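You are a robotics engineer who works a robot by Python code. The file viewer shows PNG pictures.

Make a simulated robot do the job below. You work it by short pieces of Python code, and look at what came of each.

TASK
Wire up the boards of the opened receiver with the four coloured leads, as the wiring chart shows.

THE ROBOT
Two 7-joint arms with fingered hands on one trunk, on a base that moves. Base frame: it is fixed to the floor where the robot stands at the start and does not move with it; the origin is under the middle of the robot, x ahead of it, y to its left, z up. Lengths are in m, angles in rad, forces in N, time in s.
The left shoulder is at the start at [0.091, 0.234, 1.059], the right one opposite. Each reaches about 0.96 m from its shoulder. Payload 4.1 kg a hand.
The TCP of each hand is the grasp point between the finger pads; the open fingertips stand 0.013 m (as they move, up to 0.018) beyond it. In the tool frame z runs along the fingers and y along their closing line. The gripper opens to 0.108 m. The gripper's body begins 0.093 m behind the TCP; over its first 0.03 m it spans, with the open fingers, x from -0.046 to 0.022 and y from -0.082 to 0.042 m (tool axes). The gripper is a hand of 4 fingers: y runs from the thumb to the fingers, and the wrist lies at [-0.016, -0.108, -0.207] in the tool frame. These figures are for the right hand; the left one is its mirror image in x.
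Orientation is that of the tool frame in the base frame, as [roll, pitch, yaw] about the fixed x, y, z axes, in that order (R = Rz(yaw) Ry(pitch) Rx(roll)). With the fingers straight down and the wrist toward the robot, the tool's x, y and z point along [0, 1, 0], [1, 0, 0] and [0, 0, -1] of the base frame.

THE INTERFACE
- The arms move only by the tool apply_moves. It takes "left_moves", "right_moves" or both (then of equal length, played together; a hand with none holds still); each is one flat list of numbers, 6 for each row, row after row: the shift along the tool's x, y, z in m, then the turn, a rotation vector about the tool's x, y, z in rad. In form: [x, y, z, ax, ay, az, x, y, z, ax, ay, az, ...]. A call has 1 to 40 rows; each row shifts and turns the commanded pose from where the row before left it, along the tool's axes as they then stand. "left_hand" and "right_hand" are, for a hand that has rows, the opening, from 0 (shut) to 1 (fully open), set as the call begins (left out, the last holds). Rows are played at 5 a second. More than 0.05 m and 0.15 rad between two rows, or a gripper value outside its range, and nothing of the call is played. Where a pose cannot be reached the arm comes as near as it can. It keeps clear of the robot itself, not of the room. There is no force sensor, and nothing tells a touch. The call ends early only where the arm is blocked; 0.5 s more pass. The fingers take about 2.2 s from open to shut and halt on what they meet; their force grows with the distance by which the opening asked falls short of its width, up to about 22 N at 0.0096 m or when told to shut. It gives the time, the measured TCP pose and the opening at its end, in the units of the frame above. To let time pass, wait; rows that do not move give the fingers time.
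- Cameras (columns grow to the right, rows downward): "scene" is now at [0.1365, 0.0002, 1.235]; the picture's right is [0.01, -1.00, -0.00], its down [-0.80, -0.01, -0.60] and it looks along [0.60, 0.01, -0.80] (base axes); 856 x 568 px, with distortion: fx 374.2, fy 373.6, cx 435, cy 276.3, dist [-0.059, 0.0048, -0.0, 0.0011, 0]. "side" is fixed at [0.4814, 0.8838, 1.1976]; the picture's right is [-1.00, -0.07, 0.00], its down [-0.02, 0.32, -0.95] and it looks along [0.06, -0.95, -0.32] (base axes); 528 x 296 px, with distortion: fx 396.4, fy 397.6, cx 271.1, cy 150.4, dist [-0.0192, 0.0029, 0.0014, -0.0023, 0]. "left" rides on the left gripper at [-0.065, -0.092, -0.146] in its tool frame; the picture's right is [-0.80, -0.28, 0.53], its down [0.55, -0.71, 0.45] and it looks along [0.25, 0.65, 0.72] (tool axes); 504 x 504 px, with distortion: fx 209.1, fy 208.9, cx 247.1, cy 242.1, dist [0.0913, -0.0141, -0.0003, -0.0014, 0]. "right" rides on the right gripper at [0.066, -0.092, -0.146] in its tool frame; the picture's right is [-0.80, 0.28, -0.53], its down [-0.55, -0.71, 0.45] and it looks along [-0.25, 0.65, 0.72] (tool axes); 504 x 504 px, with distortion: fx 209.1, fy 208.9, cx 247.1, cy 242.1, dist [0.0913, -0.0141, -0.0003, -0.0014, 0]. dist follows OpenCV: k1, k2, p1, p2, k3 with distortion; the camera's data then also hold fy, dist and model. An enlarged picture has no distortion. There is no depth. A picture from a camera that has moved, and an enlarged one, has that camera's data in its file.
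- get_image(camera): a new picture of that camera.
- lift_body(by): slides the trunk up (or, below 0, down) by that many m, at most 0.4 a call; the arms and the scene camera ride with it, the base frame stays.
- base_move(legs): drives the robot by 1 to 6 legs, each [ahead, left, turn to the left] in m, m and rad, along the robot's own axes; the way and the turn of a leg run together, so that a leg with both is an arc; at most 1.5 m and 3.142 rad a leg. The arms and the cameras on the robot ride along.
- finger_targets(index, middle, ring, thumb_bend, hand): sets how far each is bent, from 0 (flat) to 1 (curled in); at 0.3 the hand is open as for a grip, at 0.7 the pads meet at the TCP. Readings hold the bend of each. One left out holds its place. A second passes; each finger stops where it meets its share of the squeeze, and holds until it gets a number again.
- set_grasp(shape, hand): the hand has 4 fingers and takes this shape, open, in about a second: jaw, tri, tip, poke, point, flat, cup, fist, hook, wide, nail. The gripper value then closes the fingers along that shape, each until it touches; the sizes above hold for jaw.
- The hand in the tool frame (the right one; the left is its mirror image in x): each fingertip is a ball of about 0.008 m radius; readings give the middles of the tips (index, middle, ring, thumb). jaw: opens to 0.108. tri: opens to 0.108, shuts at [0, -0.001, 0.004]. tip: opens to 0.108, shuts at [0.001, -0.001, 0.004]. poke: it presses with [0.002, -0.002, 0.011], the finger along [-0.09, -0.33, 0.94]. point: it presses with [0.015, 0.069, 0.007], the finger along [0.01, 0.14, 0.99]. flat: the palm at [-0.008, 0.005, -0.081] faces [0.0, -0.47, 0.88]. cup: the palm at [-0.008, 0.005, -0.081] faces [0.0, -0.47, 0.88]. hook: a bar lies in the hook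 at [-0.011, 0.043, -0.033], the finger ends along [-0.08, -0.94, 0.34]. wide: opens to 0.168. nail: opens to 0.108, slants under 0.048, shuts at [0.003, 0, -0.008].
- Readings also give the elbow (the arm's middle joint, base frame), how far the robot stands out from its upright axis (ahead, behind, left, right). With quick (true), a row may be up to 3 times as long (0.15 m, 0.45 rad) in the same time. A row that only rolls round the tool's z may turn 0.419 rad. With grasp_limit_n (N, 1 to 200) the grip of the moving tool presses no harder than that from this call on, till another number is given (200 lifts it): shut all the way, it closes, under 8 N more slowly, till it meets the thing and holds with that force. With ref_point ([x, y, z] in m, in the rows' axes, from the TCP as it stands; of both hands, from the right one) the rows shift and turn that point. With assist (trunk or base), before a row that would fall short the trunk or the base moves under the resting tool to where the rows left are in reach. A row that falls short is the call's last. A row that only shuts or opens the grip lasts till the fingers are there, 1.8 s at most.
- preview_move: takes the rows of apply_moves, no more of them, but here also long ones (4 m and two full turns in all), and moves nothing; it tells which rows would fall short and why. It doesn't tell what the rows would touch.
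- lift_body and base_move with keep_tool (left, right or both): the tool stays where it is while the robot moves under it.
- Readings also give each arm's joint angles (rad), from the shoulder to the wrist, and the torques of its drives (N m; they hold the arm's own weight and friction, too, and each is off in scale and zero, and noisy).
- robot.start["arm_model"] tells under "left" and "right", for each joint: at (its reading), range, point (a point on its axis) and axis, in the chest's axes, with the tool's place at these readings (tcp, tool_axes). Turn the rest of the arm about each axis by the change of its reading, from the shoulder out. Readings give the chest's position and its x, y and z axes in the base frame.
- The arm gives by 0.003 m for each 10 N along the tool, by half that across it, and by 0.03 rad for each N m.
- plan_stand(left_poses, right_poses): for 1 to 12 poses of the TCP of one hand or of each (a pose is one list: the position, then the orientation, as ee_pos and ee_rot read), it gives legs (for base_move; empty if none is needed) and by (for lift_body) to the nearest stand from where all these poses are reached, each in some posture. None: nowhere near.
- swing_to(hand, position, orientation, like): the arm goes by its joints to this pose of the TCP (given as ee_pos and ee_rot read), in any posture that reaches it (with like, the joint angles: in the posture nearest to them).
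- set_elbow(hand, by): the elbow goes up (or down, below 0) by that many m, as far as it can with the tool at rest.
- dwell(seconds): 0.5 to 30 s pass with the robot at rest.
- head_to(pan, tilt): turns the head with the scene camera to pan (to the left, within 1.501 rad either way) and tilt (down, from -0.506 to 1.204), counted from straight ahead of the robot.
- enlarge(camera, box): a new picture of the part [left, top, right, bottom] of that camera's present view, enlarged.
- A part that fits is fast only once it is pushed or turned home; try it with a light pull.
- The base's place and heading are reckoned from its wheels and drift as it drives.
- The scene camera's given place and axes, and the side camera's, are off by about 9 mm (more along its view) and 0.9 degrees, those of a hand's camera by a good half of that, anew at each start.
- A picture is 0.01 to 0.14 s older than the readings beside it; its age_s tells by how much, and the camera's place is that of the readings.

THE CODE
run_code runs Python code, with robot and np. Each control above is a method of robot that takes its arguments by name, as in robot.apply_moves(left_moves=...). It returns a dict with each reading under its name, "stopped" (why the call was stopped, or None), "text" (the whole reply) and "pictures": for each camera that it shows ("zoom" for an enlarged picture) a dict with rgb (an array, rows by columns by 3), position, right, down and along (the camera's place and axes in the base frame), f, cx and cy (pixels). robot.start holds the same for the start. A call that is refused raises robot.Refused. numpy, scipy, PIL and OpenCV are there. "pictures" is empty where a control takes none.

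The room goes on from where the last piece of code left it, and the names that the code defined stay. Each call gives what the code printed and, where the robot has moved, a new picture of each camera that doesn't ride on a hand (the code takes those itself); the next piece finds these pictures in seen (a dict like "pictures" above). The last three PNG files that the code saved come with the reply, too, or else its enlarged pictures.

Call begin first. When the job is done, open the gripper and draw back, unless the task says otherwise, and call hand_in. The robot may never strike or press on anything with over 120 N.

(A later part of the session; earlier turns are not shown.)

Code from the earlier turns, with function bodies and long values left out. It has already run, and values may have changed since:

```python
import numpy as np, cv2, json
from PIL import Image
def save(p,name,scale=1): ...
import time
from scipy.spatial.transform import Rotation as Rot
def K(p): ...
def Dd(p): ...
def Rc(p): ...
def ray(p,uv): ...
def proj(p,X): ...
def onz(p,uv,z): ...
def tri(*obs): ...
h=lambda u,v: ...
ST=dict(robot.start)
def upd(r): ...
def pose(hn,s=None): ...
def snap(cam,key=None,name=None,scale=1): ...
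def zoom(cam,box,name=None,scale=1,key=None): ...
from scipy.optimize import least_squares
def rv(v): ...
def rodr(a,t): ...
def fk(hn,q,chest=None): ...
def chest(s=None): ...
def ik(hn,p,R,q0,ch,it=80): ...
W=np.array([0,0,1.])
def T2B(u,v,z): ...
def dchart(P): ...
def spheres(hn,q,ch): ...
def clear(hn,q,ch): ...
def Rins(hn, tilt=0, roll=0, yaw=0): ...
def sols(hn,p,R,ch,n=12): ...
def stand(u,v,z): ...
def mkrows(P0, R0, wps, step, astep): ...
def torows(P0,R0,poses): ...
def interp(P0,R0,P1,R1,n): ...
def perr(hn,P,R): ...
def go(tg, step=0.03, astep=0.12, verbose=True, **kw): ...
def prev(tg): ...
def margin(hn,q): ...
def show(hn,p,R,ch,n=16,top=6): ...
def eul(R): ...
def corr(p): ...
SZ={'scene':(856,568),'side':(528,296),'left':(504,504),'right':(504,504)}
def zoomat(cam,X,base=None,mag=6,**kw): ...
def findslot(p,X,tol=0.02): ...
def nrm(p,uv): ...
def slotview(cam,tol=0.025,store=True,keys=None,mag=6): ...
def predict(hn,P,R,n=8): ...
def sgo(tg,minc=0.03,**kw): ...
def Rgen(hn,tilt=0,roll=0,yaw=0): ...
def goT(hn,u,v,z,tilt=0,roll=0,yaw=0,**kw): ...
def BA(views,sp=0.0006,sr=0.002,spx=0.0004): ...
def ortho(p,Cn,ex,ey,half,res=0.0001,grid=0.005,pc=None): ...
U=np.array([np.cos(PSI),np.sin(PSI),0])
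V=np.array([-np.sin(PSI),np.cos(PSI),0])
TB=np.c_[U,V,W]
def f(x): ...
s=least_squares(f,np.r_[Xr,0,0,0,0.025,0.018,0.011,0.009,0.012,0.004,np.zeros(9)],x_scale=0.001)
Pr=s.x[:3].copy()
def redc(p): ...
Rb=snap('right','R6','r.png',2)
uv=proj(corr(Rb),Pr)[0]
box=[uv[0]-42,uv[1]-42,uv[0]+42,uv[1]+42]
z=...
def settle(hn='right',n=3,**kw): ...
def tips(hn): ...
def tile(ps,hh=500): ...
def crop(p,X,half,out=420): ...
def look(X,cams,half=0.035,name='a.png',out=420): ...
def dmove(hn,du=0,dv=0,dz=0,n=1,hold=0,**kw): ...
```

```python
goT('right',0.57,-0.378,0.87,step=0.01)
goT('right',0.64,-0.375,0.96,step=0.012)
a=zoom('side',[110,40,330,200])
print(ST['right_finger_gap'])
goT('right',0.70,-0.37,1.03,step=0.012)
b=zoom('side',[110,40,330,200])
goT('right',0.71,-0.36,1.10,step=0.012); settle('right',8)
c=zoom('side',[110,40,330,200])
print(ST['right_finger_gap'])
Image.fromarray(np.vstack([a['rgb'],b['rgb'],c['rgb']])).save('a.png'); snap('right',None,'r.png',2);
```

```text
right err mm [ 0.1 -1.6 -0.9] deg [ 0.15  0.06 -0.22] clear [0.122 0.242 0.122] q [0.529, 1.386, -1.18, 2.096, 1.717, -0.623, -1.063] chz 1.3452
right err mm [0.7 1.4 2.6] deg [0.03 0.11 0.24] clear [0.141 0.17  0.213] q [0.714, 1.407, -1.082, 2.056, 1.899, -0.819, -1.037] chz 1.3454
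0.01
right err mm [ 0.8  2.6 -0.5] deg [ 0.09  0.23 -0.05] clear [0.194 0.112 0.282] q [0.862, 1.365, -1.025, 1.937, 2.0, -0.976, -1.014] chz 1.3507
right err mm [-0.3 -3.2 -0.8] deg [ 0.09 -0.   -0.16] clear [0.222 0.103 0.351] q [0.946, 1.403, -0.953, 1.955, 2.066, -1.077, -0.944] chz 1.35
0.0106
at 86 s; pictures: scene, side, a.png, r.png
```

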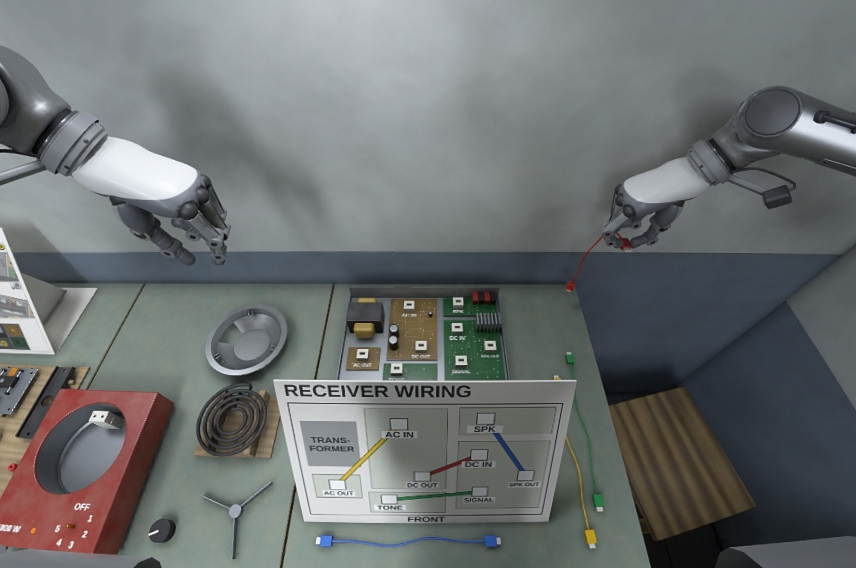

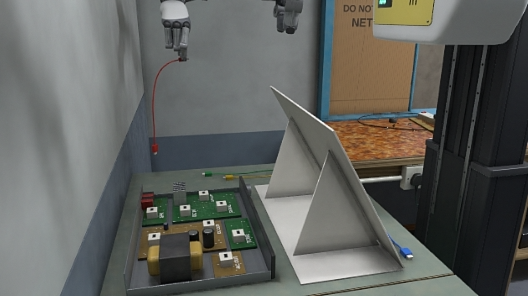

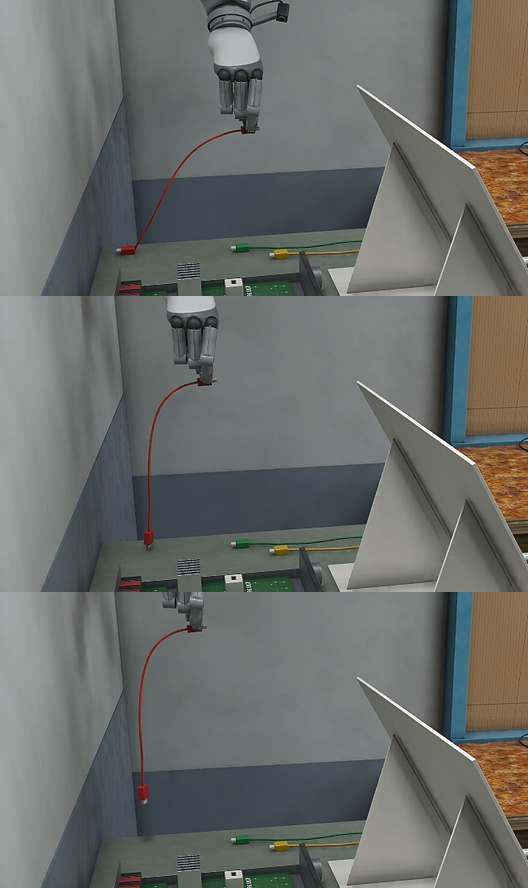

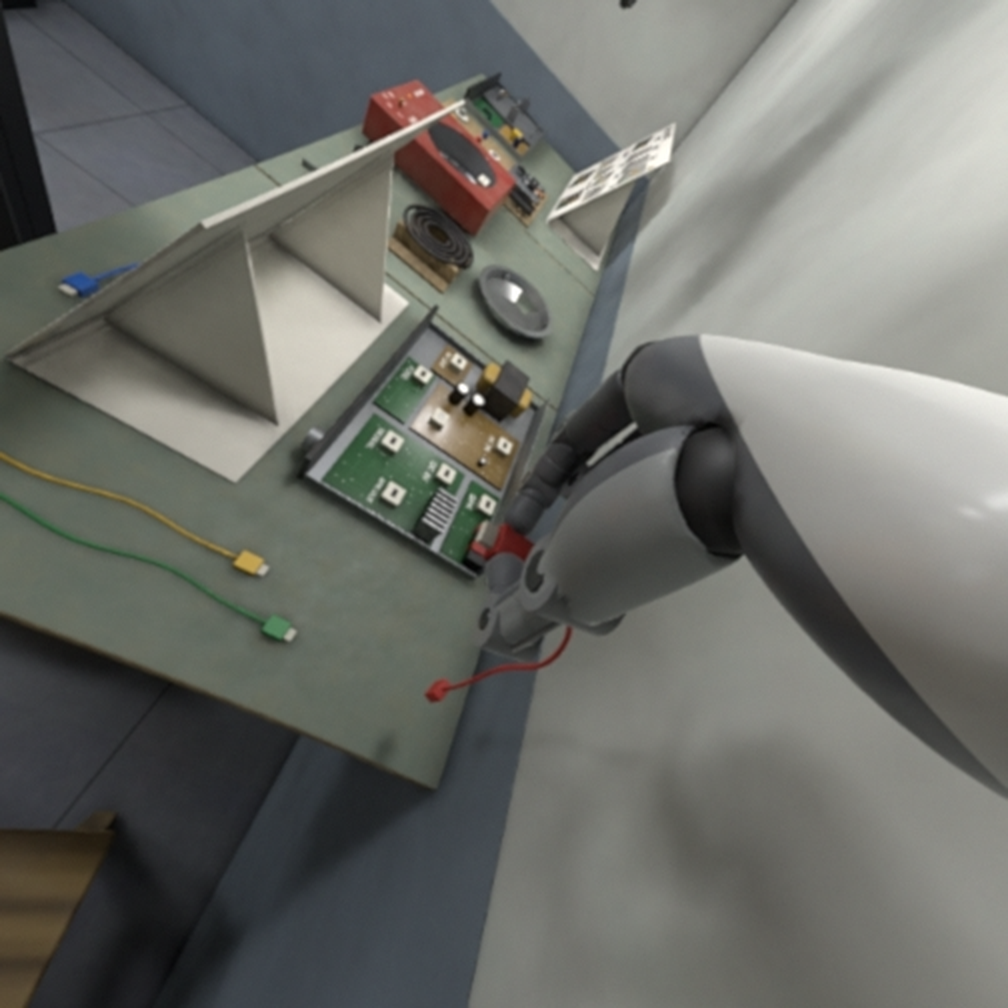

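```python
from scipy.ndimage import map_coordinates
from scipy.spatial import ConvexHull
DIM=dict(L=0.0200,Wd=0.0156,T=0.0092,l=0.0069,w=0.0100,t=0.0034,r=0.0008,rt=0.0003)
def cscore(rgb,col):
    im=rgb.astype(np.float32); R_,G_,B_=im[...,0],im[...,1],im[...,2]; S=R_+G_+B_+30
    if col=='red': s=(R_-np.maximum(G_,B_))/S/0.28
    elif col=='green': s=(G_-np.maximum(R_,B_*0.9))/S/0.2
    elif col=='yellow': s=(np.minimum(R_,G_*1.15)-B_)/S/0.3
    elif col=='blue': s=(B_-np.maximum(R_,G_))/S/0.22
    return s
SG=np.array([[a,b,c] for a in(-1,1) for b in(-1,1) for c in(-1,1)],float)
def boxes():
    d=DIM; B=SG*(np.array([d['L'],d['Wd'],d['T']])/2-d['r'])
    T=SG*np.array([d['l']/2,d['w']/2-d['rt'],d['t']/2-d['rt']])+[d['L']/2+d['l']/2-d['rt'],0,0]
    return B,T
def pin(pc,X):
    Y=(np.atleast_2d(X)-pc['position'])@pc['Rm']; return Y[:,:2]/Y[:,2:]*pc['f']+[pc['cx'],pc['cy']],Y[:,2]
def hidden(o,Q,c,hs):
    d=o-Q
    with np.errstate(divide='ignore',invalid='ignore'):
        t1=(c-hs-Q)/d;t2=(c+hs-Q)/d
    lo=np.minimum(t1,t2).max(1);hi=np.maximum(t1,t2).min(1); return (lo<hi)&(hi>0)
def samples(pc,P,R,sp=0.0007):
    B,T=boxes(); out=[]; o=(pc['position']-P)@R; d=DIM
    for kind,Q,rad in(('b',B,d['r']),('t',T,d['rt'])):
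        uv,z=pin(pc,P+Q@R.T); hv=ConvexHull(uv).vertices; cen=uv.mean(0)
        for i,j in zip(hv,np.roll(hv,-1)):
            if kind=='t' and SG[i,0]<0 and SG[j,0]<0: continue
            e=uv[j]-uv[i]; ln=np.linalg.norm(e); m=int(ln/(pc['f']/z[i])/sp)
            if m<1: continue
            n=np.array([e[1],-e[0]])/ln
            if n@(uv[i]-cen)<0: n=-n
            ts=(np.arange(m)+0.5)/m; Qs=Q[i]+np.outer(ts,Q[j]-Q[i])
            if kind=='t': ok=~hidden(o,Qs,np.zeros(3),np.array([d['L'],d['Wd'],d['T']])/2+0.0003)
            else: ok=~hidden(o,Qs,np.array([d['L']/2+d['l']/2,0,0]),np.array([d['l'],d['w']+0.0016,d['t']+0.0016])/2)
            for q in Qs[ok]: out.append(np.r_[q,n,rad*pc['f']/z[i],kind=='t'])
    return np.array(out)
def prep(p,col,pc=None):
    pc=dict(pc or corr(p)); pc['Rm']=np.c_[pc['right'],pc['down'],pc['along']]
    pc['S']=cv2.GaussianBlur(cscore(p['rgb'],col),(0,0),1.0); pc['I']=cv2.GaussianBlur(p['rgb'].astype(np.float32),(0,0),0.9); return pc
def fitplug(pcs,P,R,col,rngs=(0.003,0.002,0.0015,0.001,0.0006,0.0004,0.0004),nu=None,prior=None):
    # pcs: list of prepared views; nu: nuisance sd per view
    nu=nu or [0.0007]*len(pcs); sh=np.zeros((len(pcs),3)); P=P.copy();R=R.copy(); P00,R00=P.copy(),R.copy()
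    for rg in rngs:
        data=[]
        for pc,s_ in zip(pcs,sh):
            sm=samples(pc,P+s_,R); uv,z=pin(pc,P+s_+sm[:,:3]@R.T); n=sm[:,3:5]; uv=uv+n*sm[:,5:6]; sc=pc['f']/z.mean()
            m=max(3,int(rg*sc*2)); ts=np.arange(-m-2,m+3)*0.5
            xy=uv[:,None,:]+n[:,None,:]*ts[None,:,None]; co=[xy[...,1],xy[...,0]]
            Sv=map_coordinates(pc['S'],co,order=1,mode='nearest'); Iv=np.stack([map_coordinates(pc['I'][...,c],co,order=1,mode='nearest') for c in range(3)],-1)
            gS=-(Sv[:,4:]-Sv[:,:-4]); gI=np.linalg.norm(Iv[:,4:]-Iv[:,:-4],axis=2); tt=ts[2:-2]
            inS=np.clip(Sv[:,:-4],0,1); lum=Iv.min(2); gL=-(lum[:,4:]-lum[:,:-4])
            rb=np.where(gS>0.03,np.sqrt(np.clip(gS,0,1)*gI/100),0)
            rt=gI/100*np.where(gL>0,1,0.5)*(inS<0.45)*np.clip((lum[:,:-4]-55)/40,0,1)
            resp=np.where(sm[:,6:7]>0,rt,rb); rw=resp*np.exp(-0.5*(tt/(rg*sc*1.2))**2)
            k=rw.argmax(1); ii=np.arange(len(k)); ok=(k>0)&(k<len(tt)-1)&(resp[ii,k]>0.07)
            kk=np.clip(k,1,len(tt)-2); a,b,c=resp[ii,kk-1],resp[ii,kk],resp[ii,kk+1]; off=np.clip(0.5*(a-c)/np.minimum(a-2*b+c,-1e-6),-1,1)*0.5
            tgt=(uv*n).sum(1)+tt[kk]+off
            H,Wd=pc['S'].shape; ok&=(uv[:,0]>3)&(uv[:,1]>3)&(uv[:,0]<Wd-3)&(uv[:,1]<H-3)
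            data.append((sm[ok],tgt[ok],sc,len(sm)))
        def res(x,split=False):
            Rn=rv(x[3:6])@R;out=[];S_=x[6:].reshape(-1,3)
            for pc,(sm,tg,sc,_),s_ in zip(pcs,data,S_):
                if len(sm)==0: out.append(np.zeros(0)); continue
                uv,z=pin(pc,P+x[:3]+s_+sm[:,:3]@Rn.T); out.append(((uv*sm[:,3:5]).sum(1)+sm[:,5]-tg)/sc/max(0.00012,rg*0.25))
            if split: return out
            pr=np.concatenate([s_/n_ for s_,n_ in zip(S_,nu)])
            pr2=np.r_[(P+x[:3]-P00)/0.01,Rot.from_matrix(Rn@R00.T).as_rotvec()/(prior or 0.5)]
            o=np.concatenate(out); o=np.sign(o)*np.sqrt(np.log1p(o**2))
            return np.r_[o,pr*2,pr2]
        s_=least_squares(res,np.r_[np.zeros(6),sh.ravel()],x_scale=np.r_[[1e-3]*3,[0.05]*3,[1e-3]*sh.size],max_nfev=12)
        rs=res(s_.x,True); P=P+s_.x[:3];R=rv(s_.x[3:6])@R;sh=s_.x[6:].reshape(-1,3)
    inl=[(int((np.abs(r_)<1.5).sum()),d[3]) for r_,d in zip(rs,data)]
    return dict(P=P,R=R,sh=sh,inl=inl,score=sum(a for a,b in inl))
def drawfit(pcs,F,half=0.022,out=420):
    ts=[]
    for pc,s_ in zip(pcs,F['sh']):
        P=F['P']+s_;R=F['R']; c,z=pin(pc,P+R[:,0]*0.004); c=c[0]; s=pc['f']/z[0]*2*half/out
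        M=np.array([[1/s,0,out/2-c[0]/s],[0,1/s,out/2-c[1]/s]]); im=cv2.warpAffine(pc['rgb'],M,(out,out),flags=cv2.INTER_CUBIC)
        sm=samples(pc,P,R,0.001); uv=pin(pc,P+sm[:,:3]@R.T)[0]+sm[:,3:5]*sm[:,5:6]
        for q in (uv-c)/s+out/2: cv2.circle(im,(int(round(q[0])),int(round(q[1]))),1,(0,255,255),-1)
        ts.append(im)
    return np.hstack(ts)
def blob(p,col,X=None,th=0.55):
    pc=corr(p); m=(cscore(p['rgb'],col)>th).astype(np.uint8); sc=p['f']/np.linalg.norm(X-pc['position']); k=max(3,int(sc*0.0062))
    m=cv2.morphologyEx(m,cv2.MORPH_OPEN,cv2.getStructuringElement(cv2.MORPH_ELLIPSE,(k,k)))
    n,lab,st,cen=cv2.connectedComponentsWithStats(m)
    if n<2: return None
    uv=proj(pc,X)[0]; i=1+np.argmin(np.linalg.norm(cen[1:]-uv,axis=1)); return cen[i]
def descr(R):
    a=R[:,0]@TB; w=R[:,1]@TB
    if w[1]<0: w=-w
    return f'axis {a.round(3)} width {w.round(3)} yaw {np.degrees(np.arctan2(-w[0],w[1])):.1f}'
goT('right',0.66,-0.33,1.18,step=0.012)
goT('right',0.60,-0.17,1.22,step=0.012); upd(robot.dwell(seconds=3))
Xg=T2B(0.67,-0.16,0.975)
zs=look(Xg,['side','scene','left'],half=0.06)
```

```text
right err mm [-0.7  1.6  1.1] deg [ 0.38 -0.11  0.24] clear [0.224 0.153 0.433] q [1.021, 1.518, -0.859, 2.169, 2.145, -1.089, -0.761] chz 1.35
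right err mm [ 0.1 -0.6 -1.6] deg [-0.26  0.29 -0.28] clear [0.214 0.212 0.47 ] q [1.237, 1.276, -0.899, 2.459, 1.857, -1.023, -0.103] chz 1.3461
at 96 s; pictures: scene, side, a.png
```

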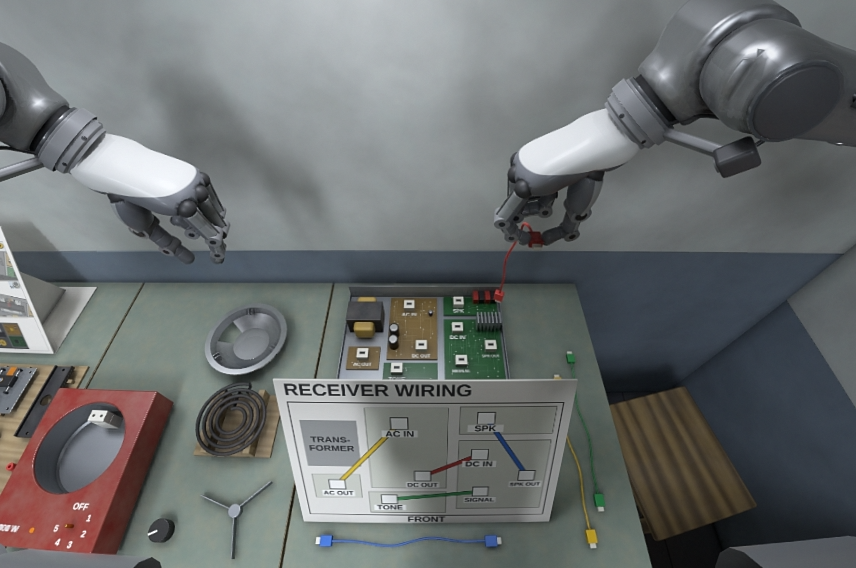

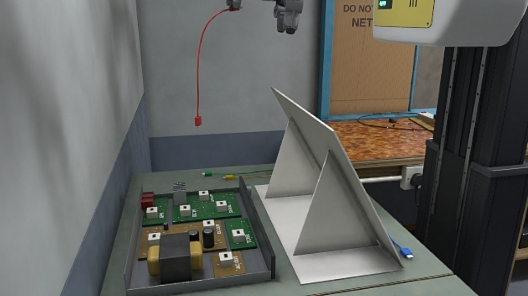

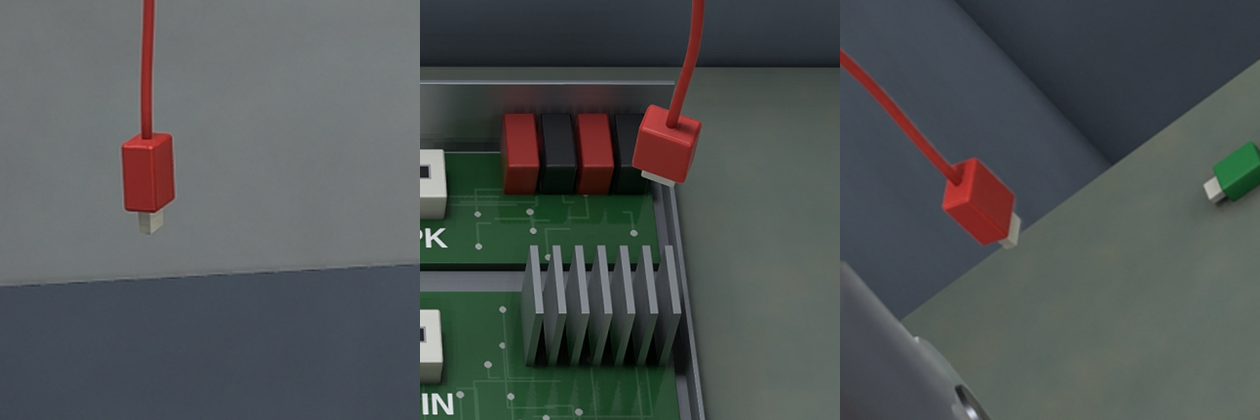

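```python
Rdown=np.c_[-W,V,np.cross(-W,V)]
def locate(col,Xg,cams,init=None,R0=None,yaws=(-60,-30,0,30,60,90),half=0.03,bc=None,name='a.png',nu=None,rngs=None):
    zs=look(Xg,cams,half=half,name=None)
    if init is None:
        ob=[(corr(zs[c]),blob(zs[c],col,Xg)) for c in(bc or zs) if c in zs]; ob=[o for o in ob if o[1] is not None]
        init,e=tri(*ob); print('blob',init@TB,e)
    pcs=[prep(z,col) for z in zs.values()]; best=None; R0=Rdown if R0 is None else R0
    for y in yaws:
        F=fitplug(pcs,init,R0@rv([np.radians(y),0,0]),col,nu=nu and [nu[c] for c in zs],**({'rngs':rngs} if rngs else {}))
        if best is None or F['score']>best['score']: best=F
    best['pcs']=pcs; best['cams']=list(zs)
    if name: Image.fromarray(drawfit(pcs,best)).save(name)
    print(col,(best['P']@TB).round(4),descr(best['R']),best['cams'],best['inl'],'sh',(best['sh']@TB*1000).round(1).tolist())
    return best
t0=time.time()
F=locate('red',T2B(0.672,-0.16,0.98),['side','scene','left'],bc=['side','left']); print(time.time()-t0)
upd(robot.dwell(seconds=0.6))
F=locate('red',F['P'],['side','scene','left'],init=F['P'],R0=F['R'],yaws=[0],name='b.png')
```

```text
blob [ 0.6862 -0.1708  0.9843] [0.0, 0.0]
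red [ 0.6862 -0.1704  0.9846] axis [-0.004 -0.015 -1.   ] width [ 0.447  0.894 -0.015] yaw -26.6 ['side', 'scene', 'left'] [(98, 109), (70, 101), (88, 110)] sh [[0.1, 0.0, -0.3], [-0.1, -0.1, 0.3], [-0.1, 0.1, -0.0]]
10.838880777359009
red [ 0.6862 -0.1703  0.9847] axis [-0.004 -0.015 -1.   ] width [ 0.448  0.894 -0.015] yaw -26.6 ['side', 'scene', 'left'] [(97, 109), (67, 101), (90, 110)] sh [[0.2, 0.0, -0.2], [-0.1, -0.2, 0.3], [-0.1, 0.2, -0.1]]
at 97 s; pictures: scene, side, a.png, b.png
```

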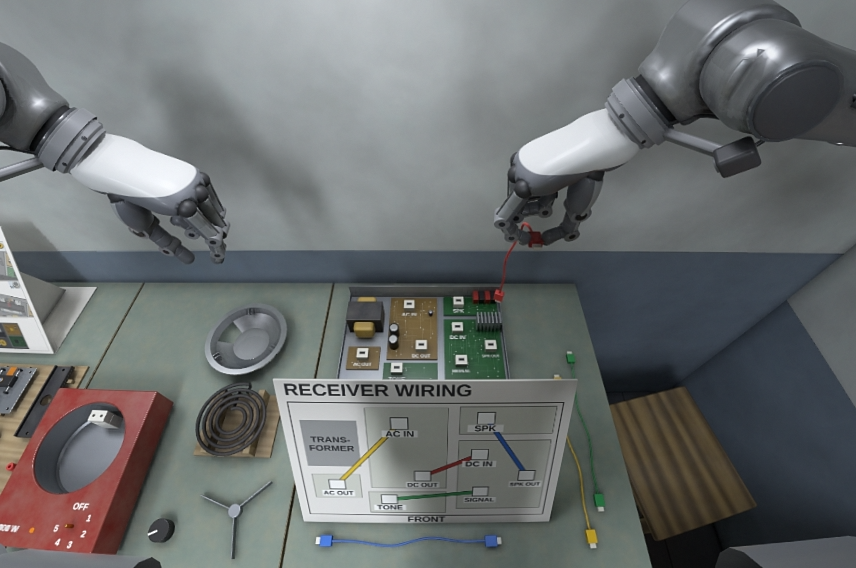

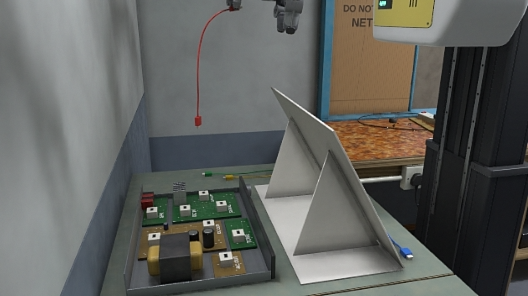

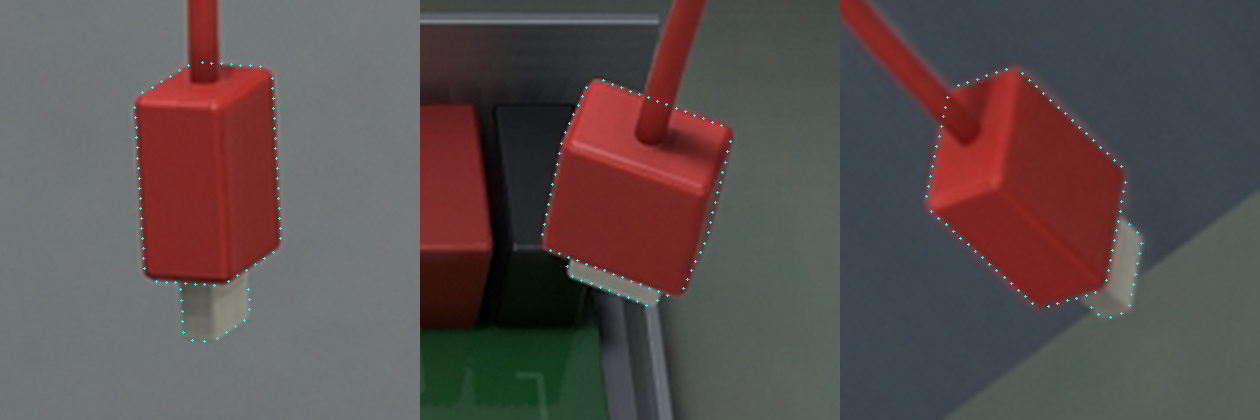

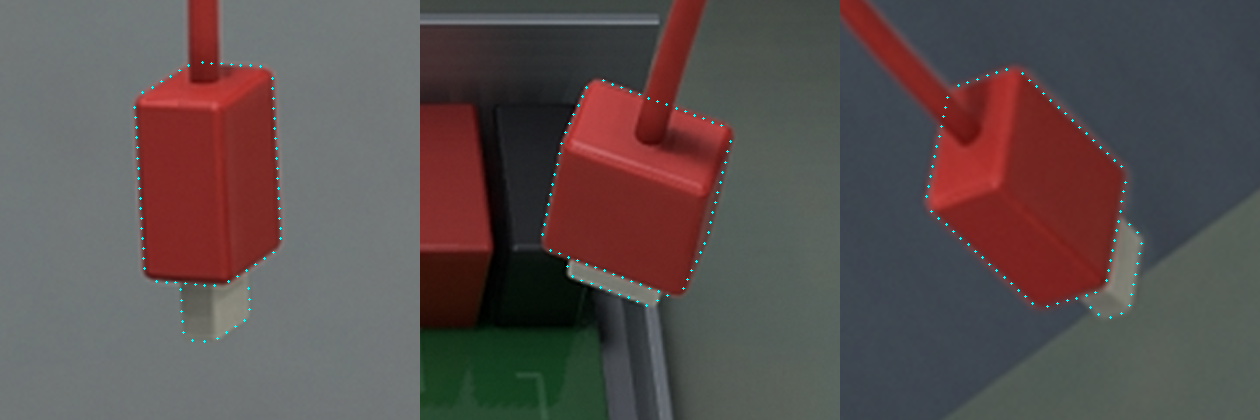

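```python
settle('left',3,left_hand=0.125); print(ST['left_fingertips'],ST['left_finger_gap'])
TIPL=np.array(ST['left_fingertips'])[[0,3]]
settle('left',2,left_hand=0.4); print(ST['left_fingertips'],ST['left_finger_gap'])
goT('right',0.583,-0.169,1.22,yaw=27,step=0.01,astep=0.04)
goT('left',0.66,0.05,1.08,tilt=10)
goT('left',0.69,0.0,1.01,tilt=18)
upd(robot.dwell(seconds=2))
F=locate('red',T2B(0.66,-0.13,0.985),['side','scene','left'],bc=['scene','left'],yaws=(-20,20))
```

```text
[[-0.0003, 0.0138, 0.0057], [0.0094, -0.0044, -0.0509], [0.0272, -0.008, -0.0596], [0.0, -0.0156, 0.003]] 0.0117
[[0.0, 0.0286, 0.0051], [0.0094, -0.0044, -0.0509], [0.0272, -0.008, -0.0596], [0.0021, -0.0297, 0.0026]] 0.0392
right err mm [0.4 0.4 0.5] deg [-0.29  0.24 -0.  ] clear [0.208 0.182 0.471] q [1.264, 1.175, -0.846, 2.335, 2.169, -1.218, -0.607] chz 1.3416
left err mm [1.4 0.3 0.1] deg [-0.09  0.03 -0.24] clear [0.156 0.117 0.33 ] q [0.826, 0.864, -0.707, 2.112, 1.663, -1.346, -0.305] chz 1.3438
left err mm [-0.7  0.5 -1.3] deg [ 0.09 -0.01 -0.11] clear [0.134 0.06  0.254] q [0.852, 0.67, -0.819, 1.826, 1.648, -1.351, -0.386] chz 1.3425
blob [ 0.6561 -0.13    0.9821] [0.0002, 0.0002]
red [ 0.6558 -0.1299  0.9822] axis [-0.009 -0.001 -1.   ] width [ 0.452  0.892 -0.005] yaw -26.9 ['side', 'scene', 'left'] [(91, 108), (69, 99), (74, 96)] sh [[0.1, -0.0, -0.1], [-0.2, -0.1, 0.4], [0.1, 0.2, -0.3]]
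at 116 s; pictures: scene, side, a.png
```

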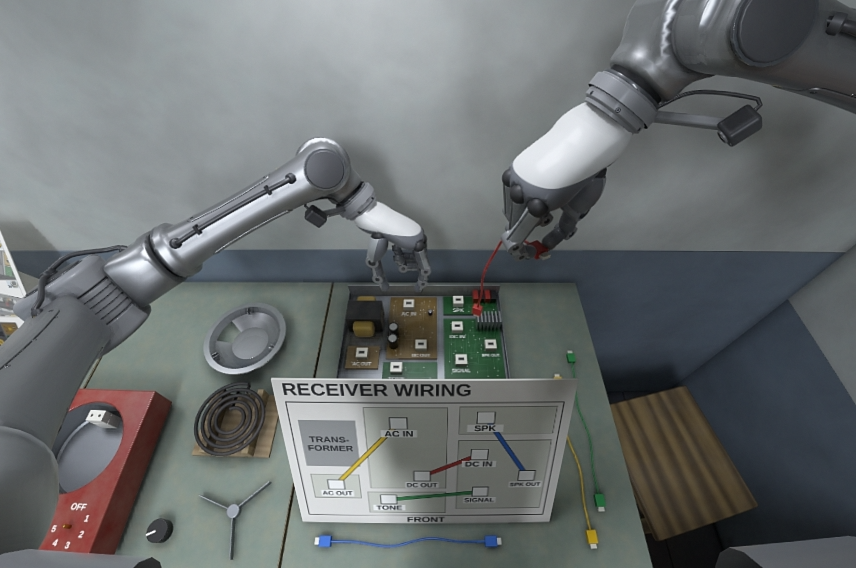

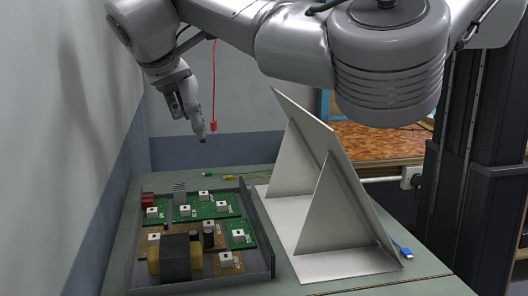

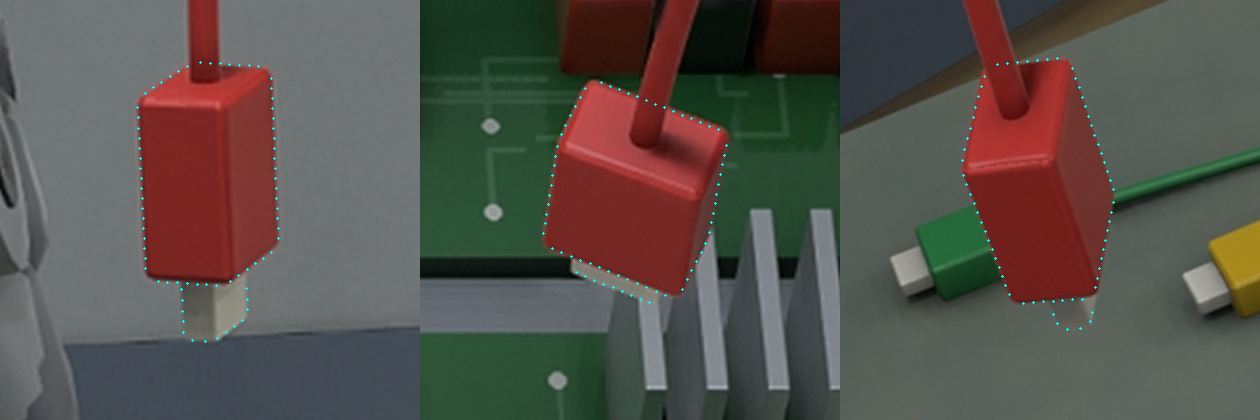

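```python
MID={'left':np.array([0,-0.001,0.0043]),'right':np.array([0,-0.001,0.0043])}
def grasp_pose(hn,F,tilt,up=0.002,flip=False):
    a=F['R'][:,0]; w=F['R'][:,1]; want=(V if hn=='right' else -V)*(-1 if flip else 1)
    y=w*np.sign(w@want); R=np.c_[np.cross(y,a),y,a]
    R=R@rv([0,np.radians(tilt)*(1 if hn=='right' else -1),0])
    return F['P']-a*up-R@MID[hn],R
print(np.allclose(grasp_pose('left',dict(P=np.zeros(3),R=Rdown),18)[1],Rins('left',18)),np.allclose(grasp_pose('right',dict(P=np.zeros(3),R=Rdown),18)[1],Rins('right',18)))
goT('right',0.553,-0.169,1.22,yaw=27,step=0.006,astep=0.04)
F['P']=F['P']-0.03*U
Pg,Rg=grasp_pose('left',F,18); back=Rg[:,0]*np.array([1,1,0]); back/=np.linalg.norm(back); print(back@TB)
sgo({'left':(Pg+back*0.035+W*0.01+V*0.08,Rg)})
sgo({'left':(Pg+back*0.035+W*0.005,Rg)},step=0.015)
upd(robot.dwell(seconds=2))
F=locate('red',F['P'],['side','scene','left'],init=F['P'],R0=F['R'],yaws=[0])
look(F['P']+W*0.04,['side','scene','left'],half=0.08,name='b.png');
```

```text
True True
right err mm [ 0.8  1.7 -0.6] deg [ 0.37 -0.26 -0.06] clear [0.2   0.212 0.471] q [1.251, 1.208, -0.824, 2.433, 2.161, -1.169, -0.552] chz 1.342
[ 0.8911 -0.4537  0.    ]
left err mm [ 1.1 -1.7 -0.2] deg [-0.18  0.04  0.09] clear [0.102 0.048 0.243] q [0.981, 0.449, -0.923, 1.649, 1.745, -1.538, -0.695] chz 1.3421
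left err mm [0.5 1.5 0.6] deg [-0.13  0.14  0.2 ] clear [0.078 0.049 0.237] q [1.037, 0.281, -0.962, 1.513, 1.691, -1.501, -0.665] chz 1.3427
red [ 0.6255 -0.1302  0.9785] axis [-0.018 -0.031 -0.999] width [ 0.439  0.898 -0.036] yaw -26.0 ['side', 'scene', 'left'] [(28, 105), (43, 96), (43, 80)] sh [[1.1, -0.0, -0.4], [-0.9, 0.2, -0.3], [-0.2, -0.1, 0.7]]
at 127 s; pictures: scene, side, a.png, b.png
```

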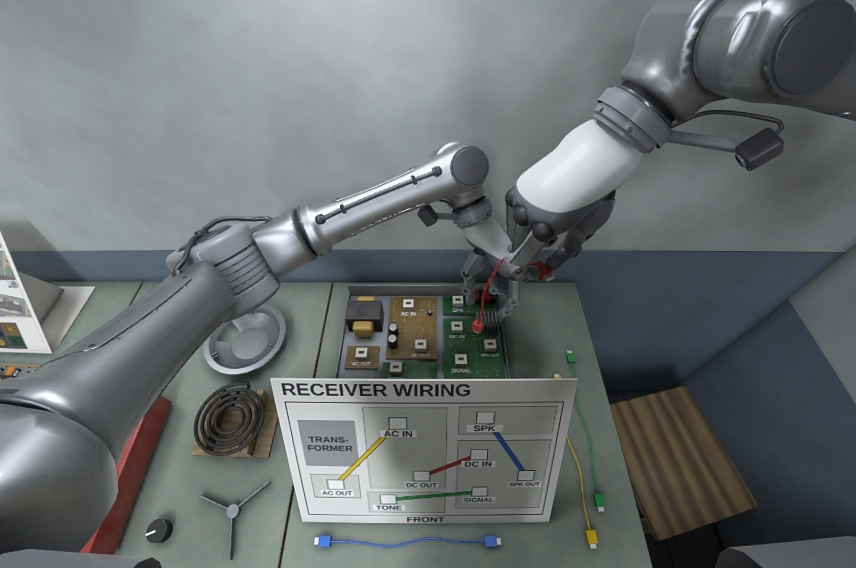

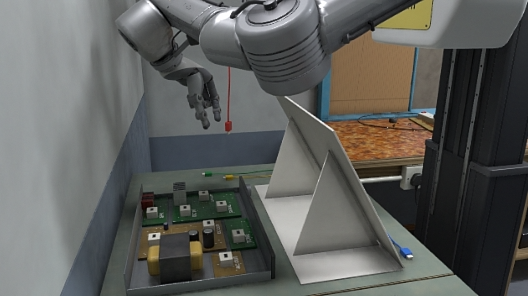

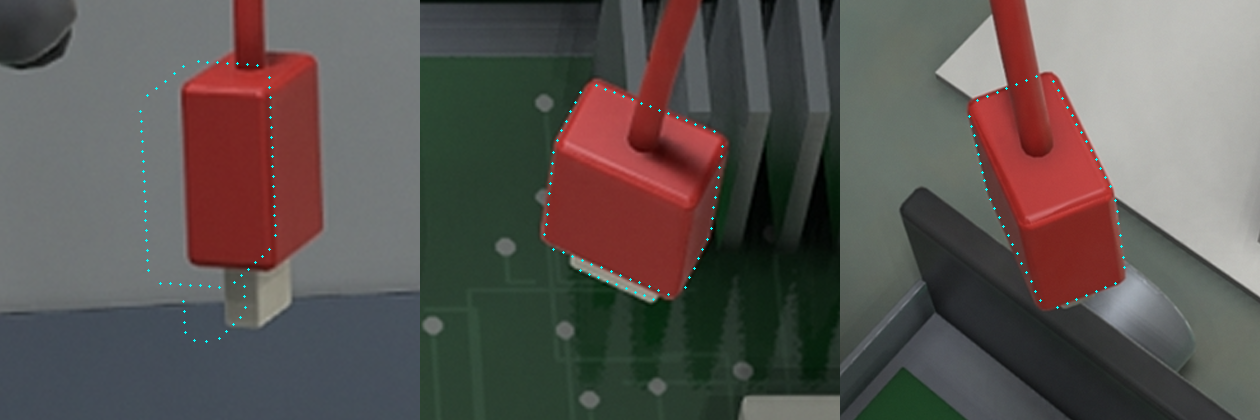

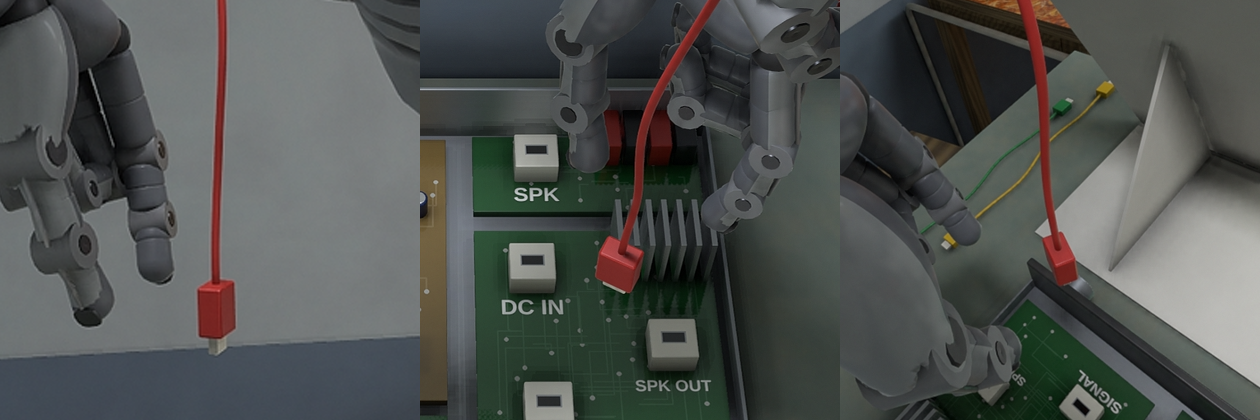

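```python
F=locate('red',F['P'],['side','scene','left'],R0=F['R'],yaws=[0],bc=['side','left'],name=None)
Pg,Rg=grasp_pose('left',F,18)
sgo({'left':(Pg+back*0.012,Rg)},step=0.008)
go({'left':(Pg,Rg)},step=0.004); settle('left',3)
upd(robot.dwell(seconds=1))
F=locate('red',F['P'],['side','scene','left'],init=F['P'],R0=F['R'],yaws=[0])
def inhand(hn,F):
    p,R=pose(hn); Pt=(F['P']-p)@R; Rt=R.T@F['R']; tp=np.array(ST[hn+'_fingertips'])[[0,3]]
    tw=(tp@R.T+p-F['P'])@F['R']
    print(hn,'plug in tool mm',(Pt*1000).round(1),'axis',Rt[:,0].round(3),'width',Rt[:,1].round(3),'| tips in plug frame',(tw*1000).round(1).tolist(),'gap',ST[hn+'_finger_gap']); return Pt,Rt
inhand('left',F)
look(F['P']+W*0.04,['side','scene','left'],half=0.08,name='b.png');
```

```text
blob [ 0.6244 -0.1303  0.9793] [0.0005, 0.0005]
red [ 0.6244 -0.1298  0.9797] axis [-0.008 -0.012 -1.   ] width [ 0.514  0.858 -0.014] yaw -30.9 ['side', 'scene', 'left'] [(85, 109), (48, 83), (42, 80)] sh [[-0.3, -0.0, -0.0], [-0.3, 0.2, 0.2], [0.6, -0.2, -0.2]]
left err mm [-0.   1.6 -2.2] deg [ 0.15 -0.22  0.17] clear [0.07  0.068 0.23 ] q [1.007, 0.3, -0.979, 1.585, 1.691, -1.515, -0.688] chz 1.3427
left err mm [ 0.5 -0.3  0.6] deg [ 0.15 -0.22  0.17] clear [0.069 0.079 0.232] q [0.991, 0.319, -0.981, 1.639, 1.686, -1.51, -0.658] chz 1.3428
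red [ 0.6248 -0.1291  0.9755] axis [ 0.054  0.182 -0.982] width [0.418 0.889 0.188] yaw -25.2 ['side', 'scene', 'left'] [(31, 106), (12, 98), (1, 90)] sh [[-0.5, 0.1, -0.1], [0.2, 0.0, 0.1], [0.3, -0.1, -0.0]]
left plug in tool mm [ 1.4 -1.8 11.1] axis [ 0.257 -0.194  0.947] width [-0.152 -0.975 -0.159] | tips in plug frame [[-11.9, -28.5, -2.8], [-2.4, 28.4, 5.9]] gap 0.0391
at 135 s; pictures: scene, side, a.png, b.png
```

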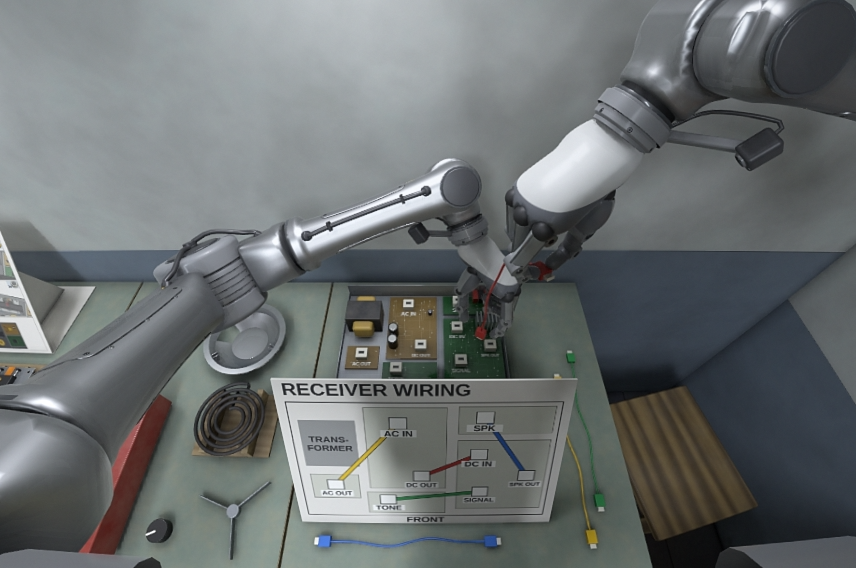

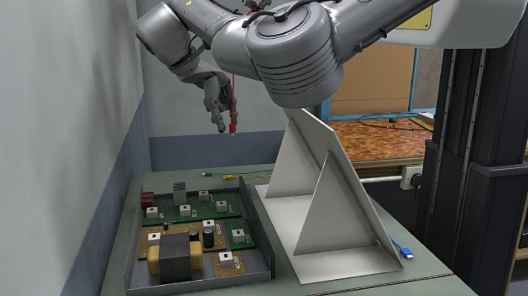

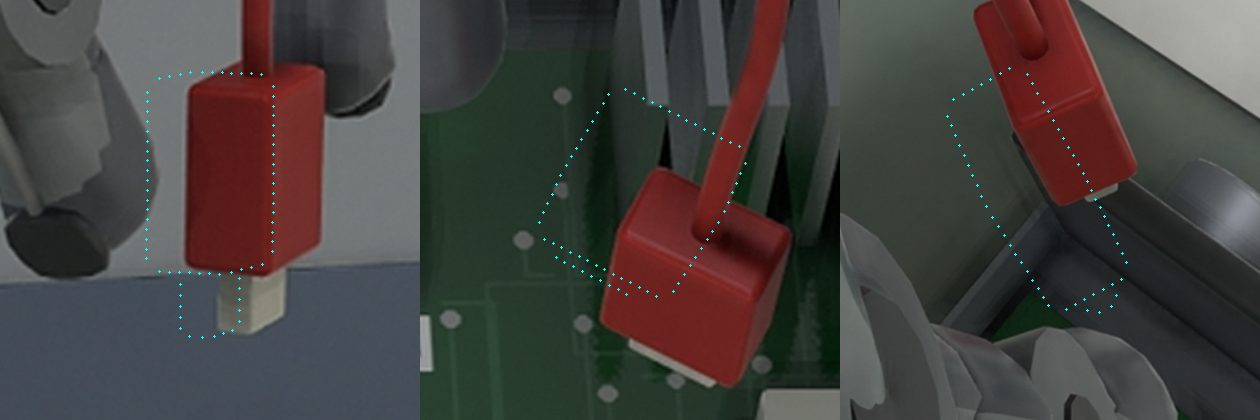

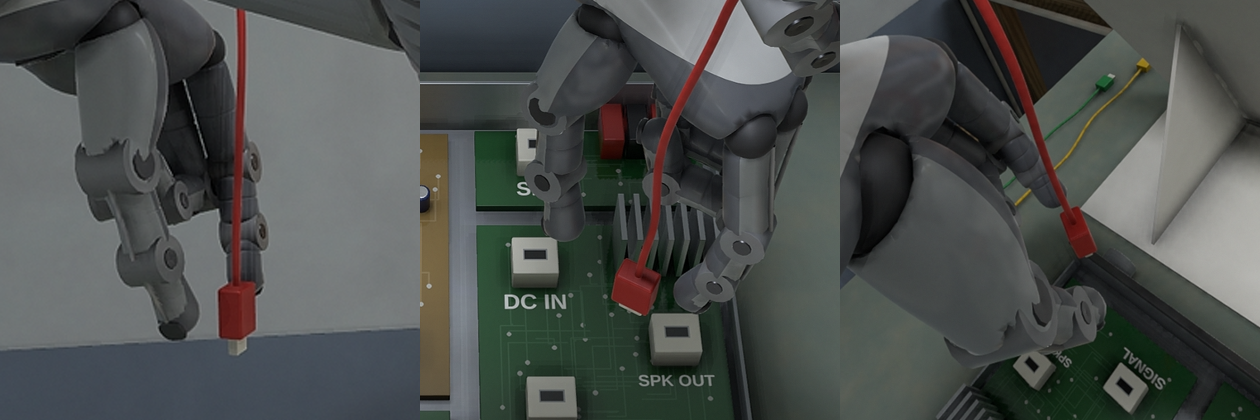

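```python
def blobpos(col,Xg,cams=('side','left'),half=0.04):
    zs=look(Xg,cams,half=half,name=None); ob=[(corr(zs[c]),blob(zs[c],col,Xg)) for c in zs]; return tri(*ob)
Xg=T2B(0.617,-0.135,0.979)
print(pose('right')[0]@TB,ST['right_finger_gap'],ST['right_fingertips'])
for i in range(5):
    X,e=blobpos('red',Xg); print(ST['t'],(X@TB*1000).round(1),e,(pose('right')[0]@TB*1000).round(1)); upd(robot.dwell(seconds=0.5 if i<3 else 3))
snap('left',None,'l.png',2); snap('right',None,'r.png',2); zoom('scene',[420,170,600,350],'a.png');
```

```text
[ 0.5541 -0.1687  1.2209] 0.0092 [[0.0026, 0.0138, -0.0077], [-0.009, -0.0027, -0.0604], [-0.0271, -0.0057, -0.0693], [0.0006, -0.0131, -0.0086]]
131.9 [ 614.8 -136.2  973.7] [0.0004, 0.0004] [ 554.1 -168.7 1220.9]
135.0 [ 616.1 -135.9  974.3] [0.0004, 0.0004] [ 554.1 -168.7 1220.9]
135.9 [ 616.5 -135.7  974.4] [0.0005, 0.0005] [ 554.1 -168.7 1220.9]
136.5 [ 616.5 -135.7  974.4] [0.0005, 0.0005] [ 554.1 -168.7 1220.9]
139.5 [ 616.5 -135.8  974.4] [0.0004, 0.0004] [ 554.1 -168.7 1220.9]
at 143 s; pictures: scene, side, l.png, r.png, a.png
```

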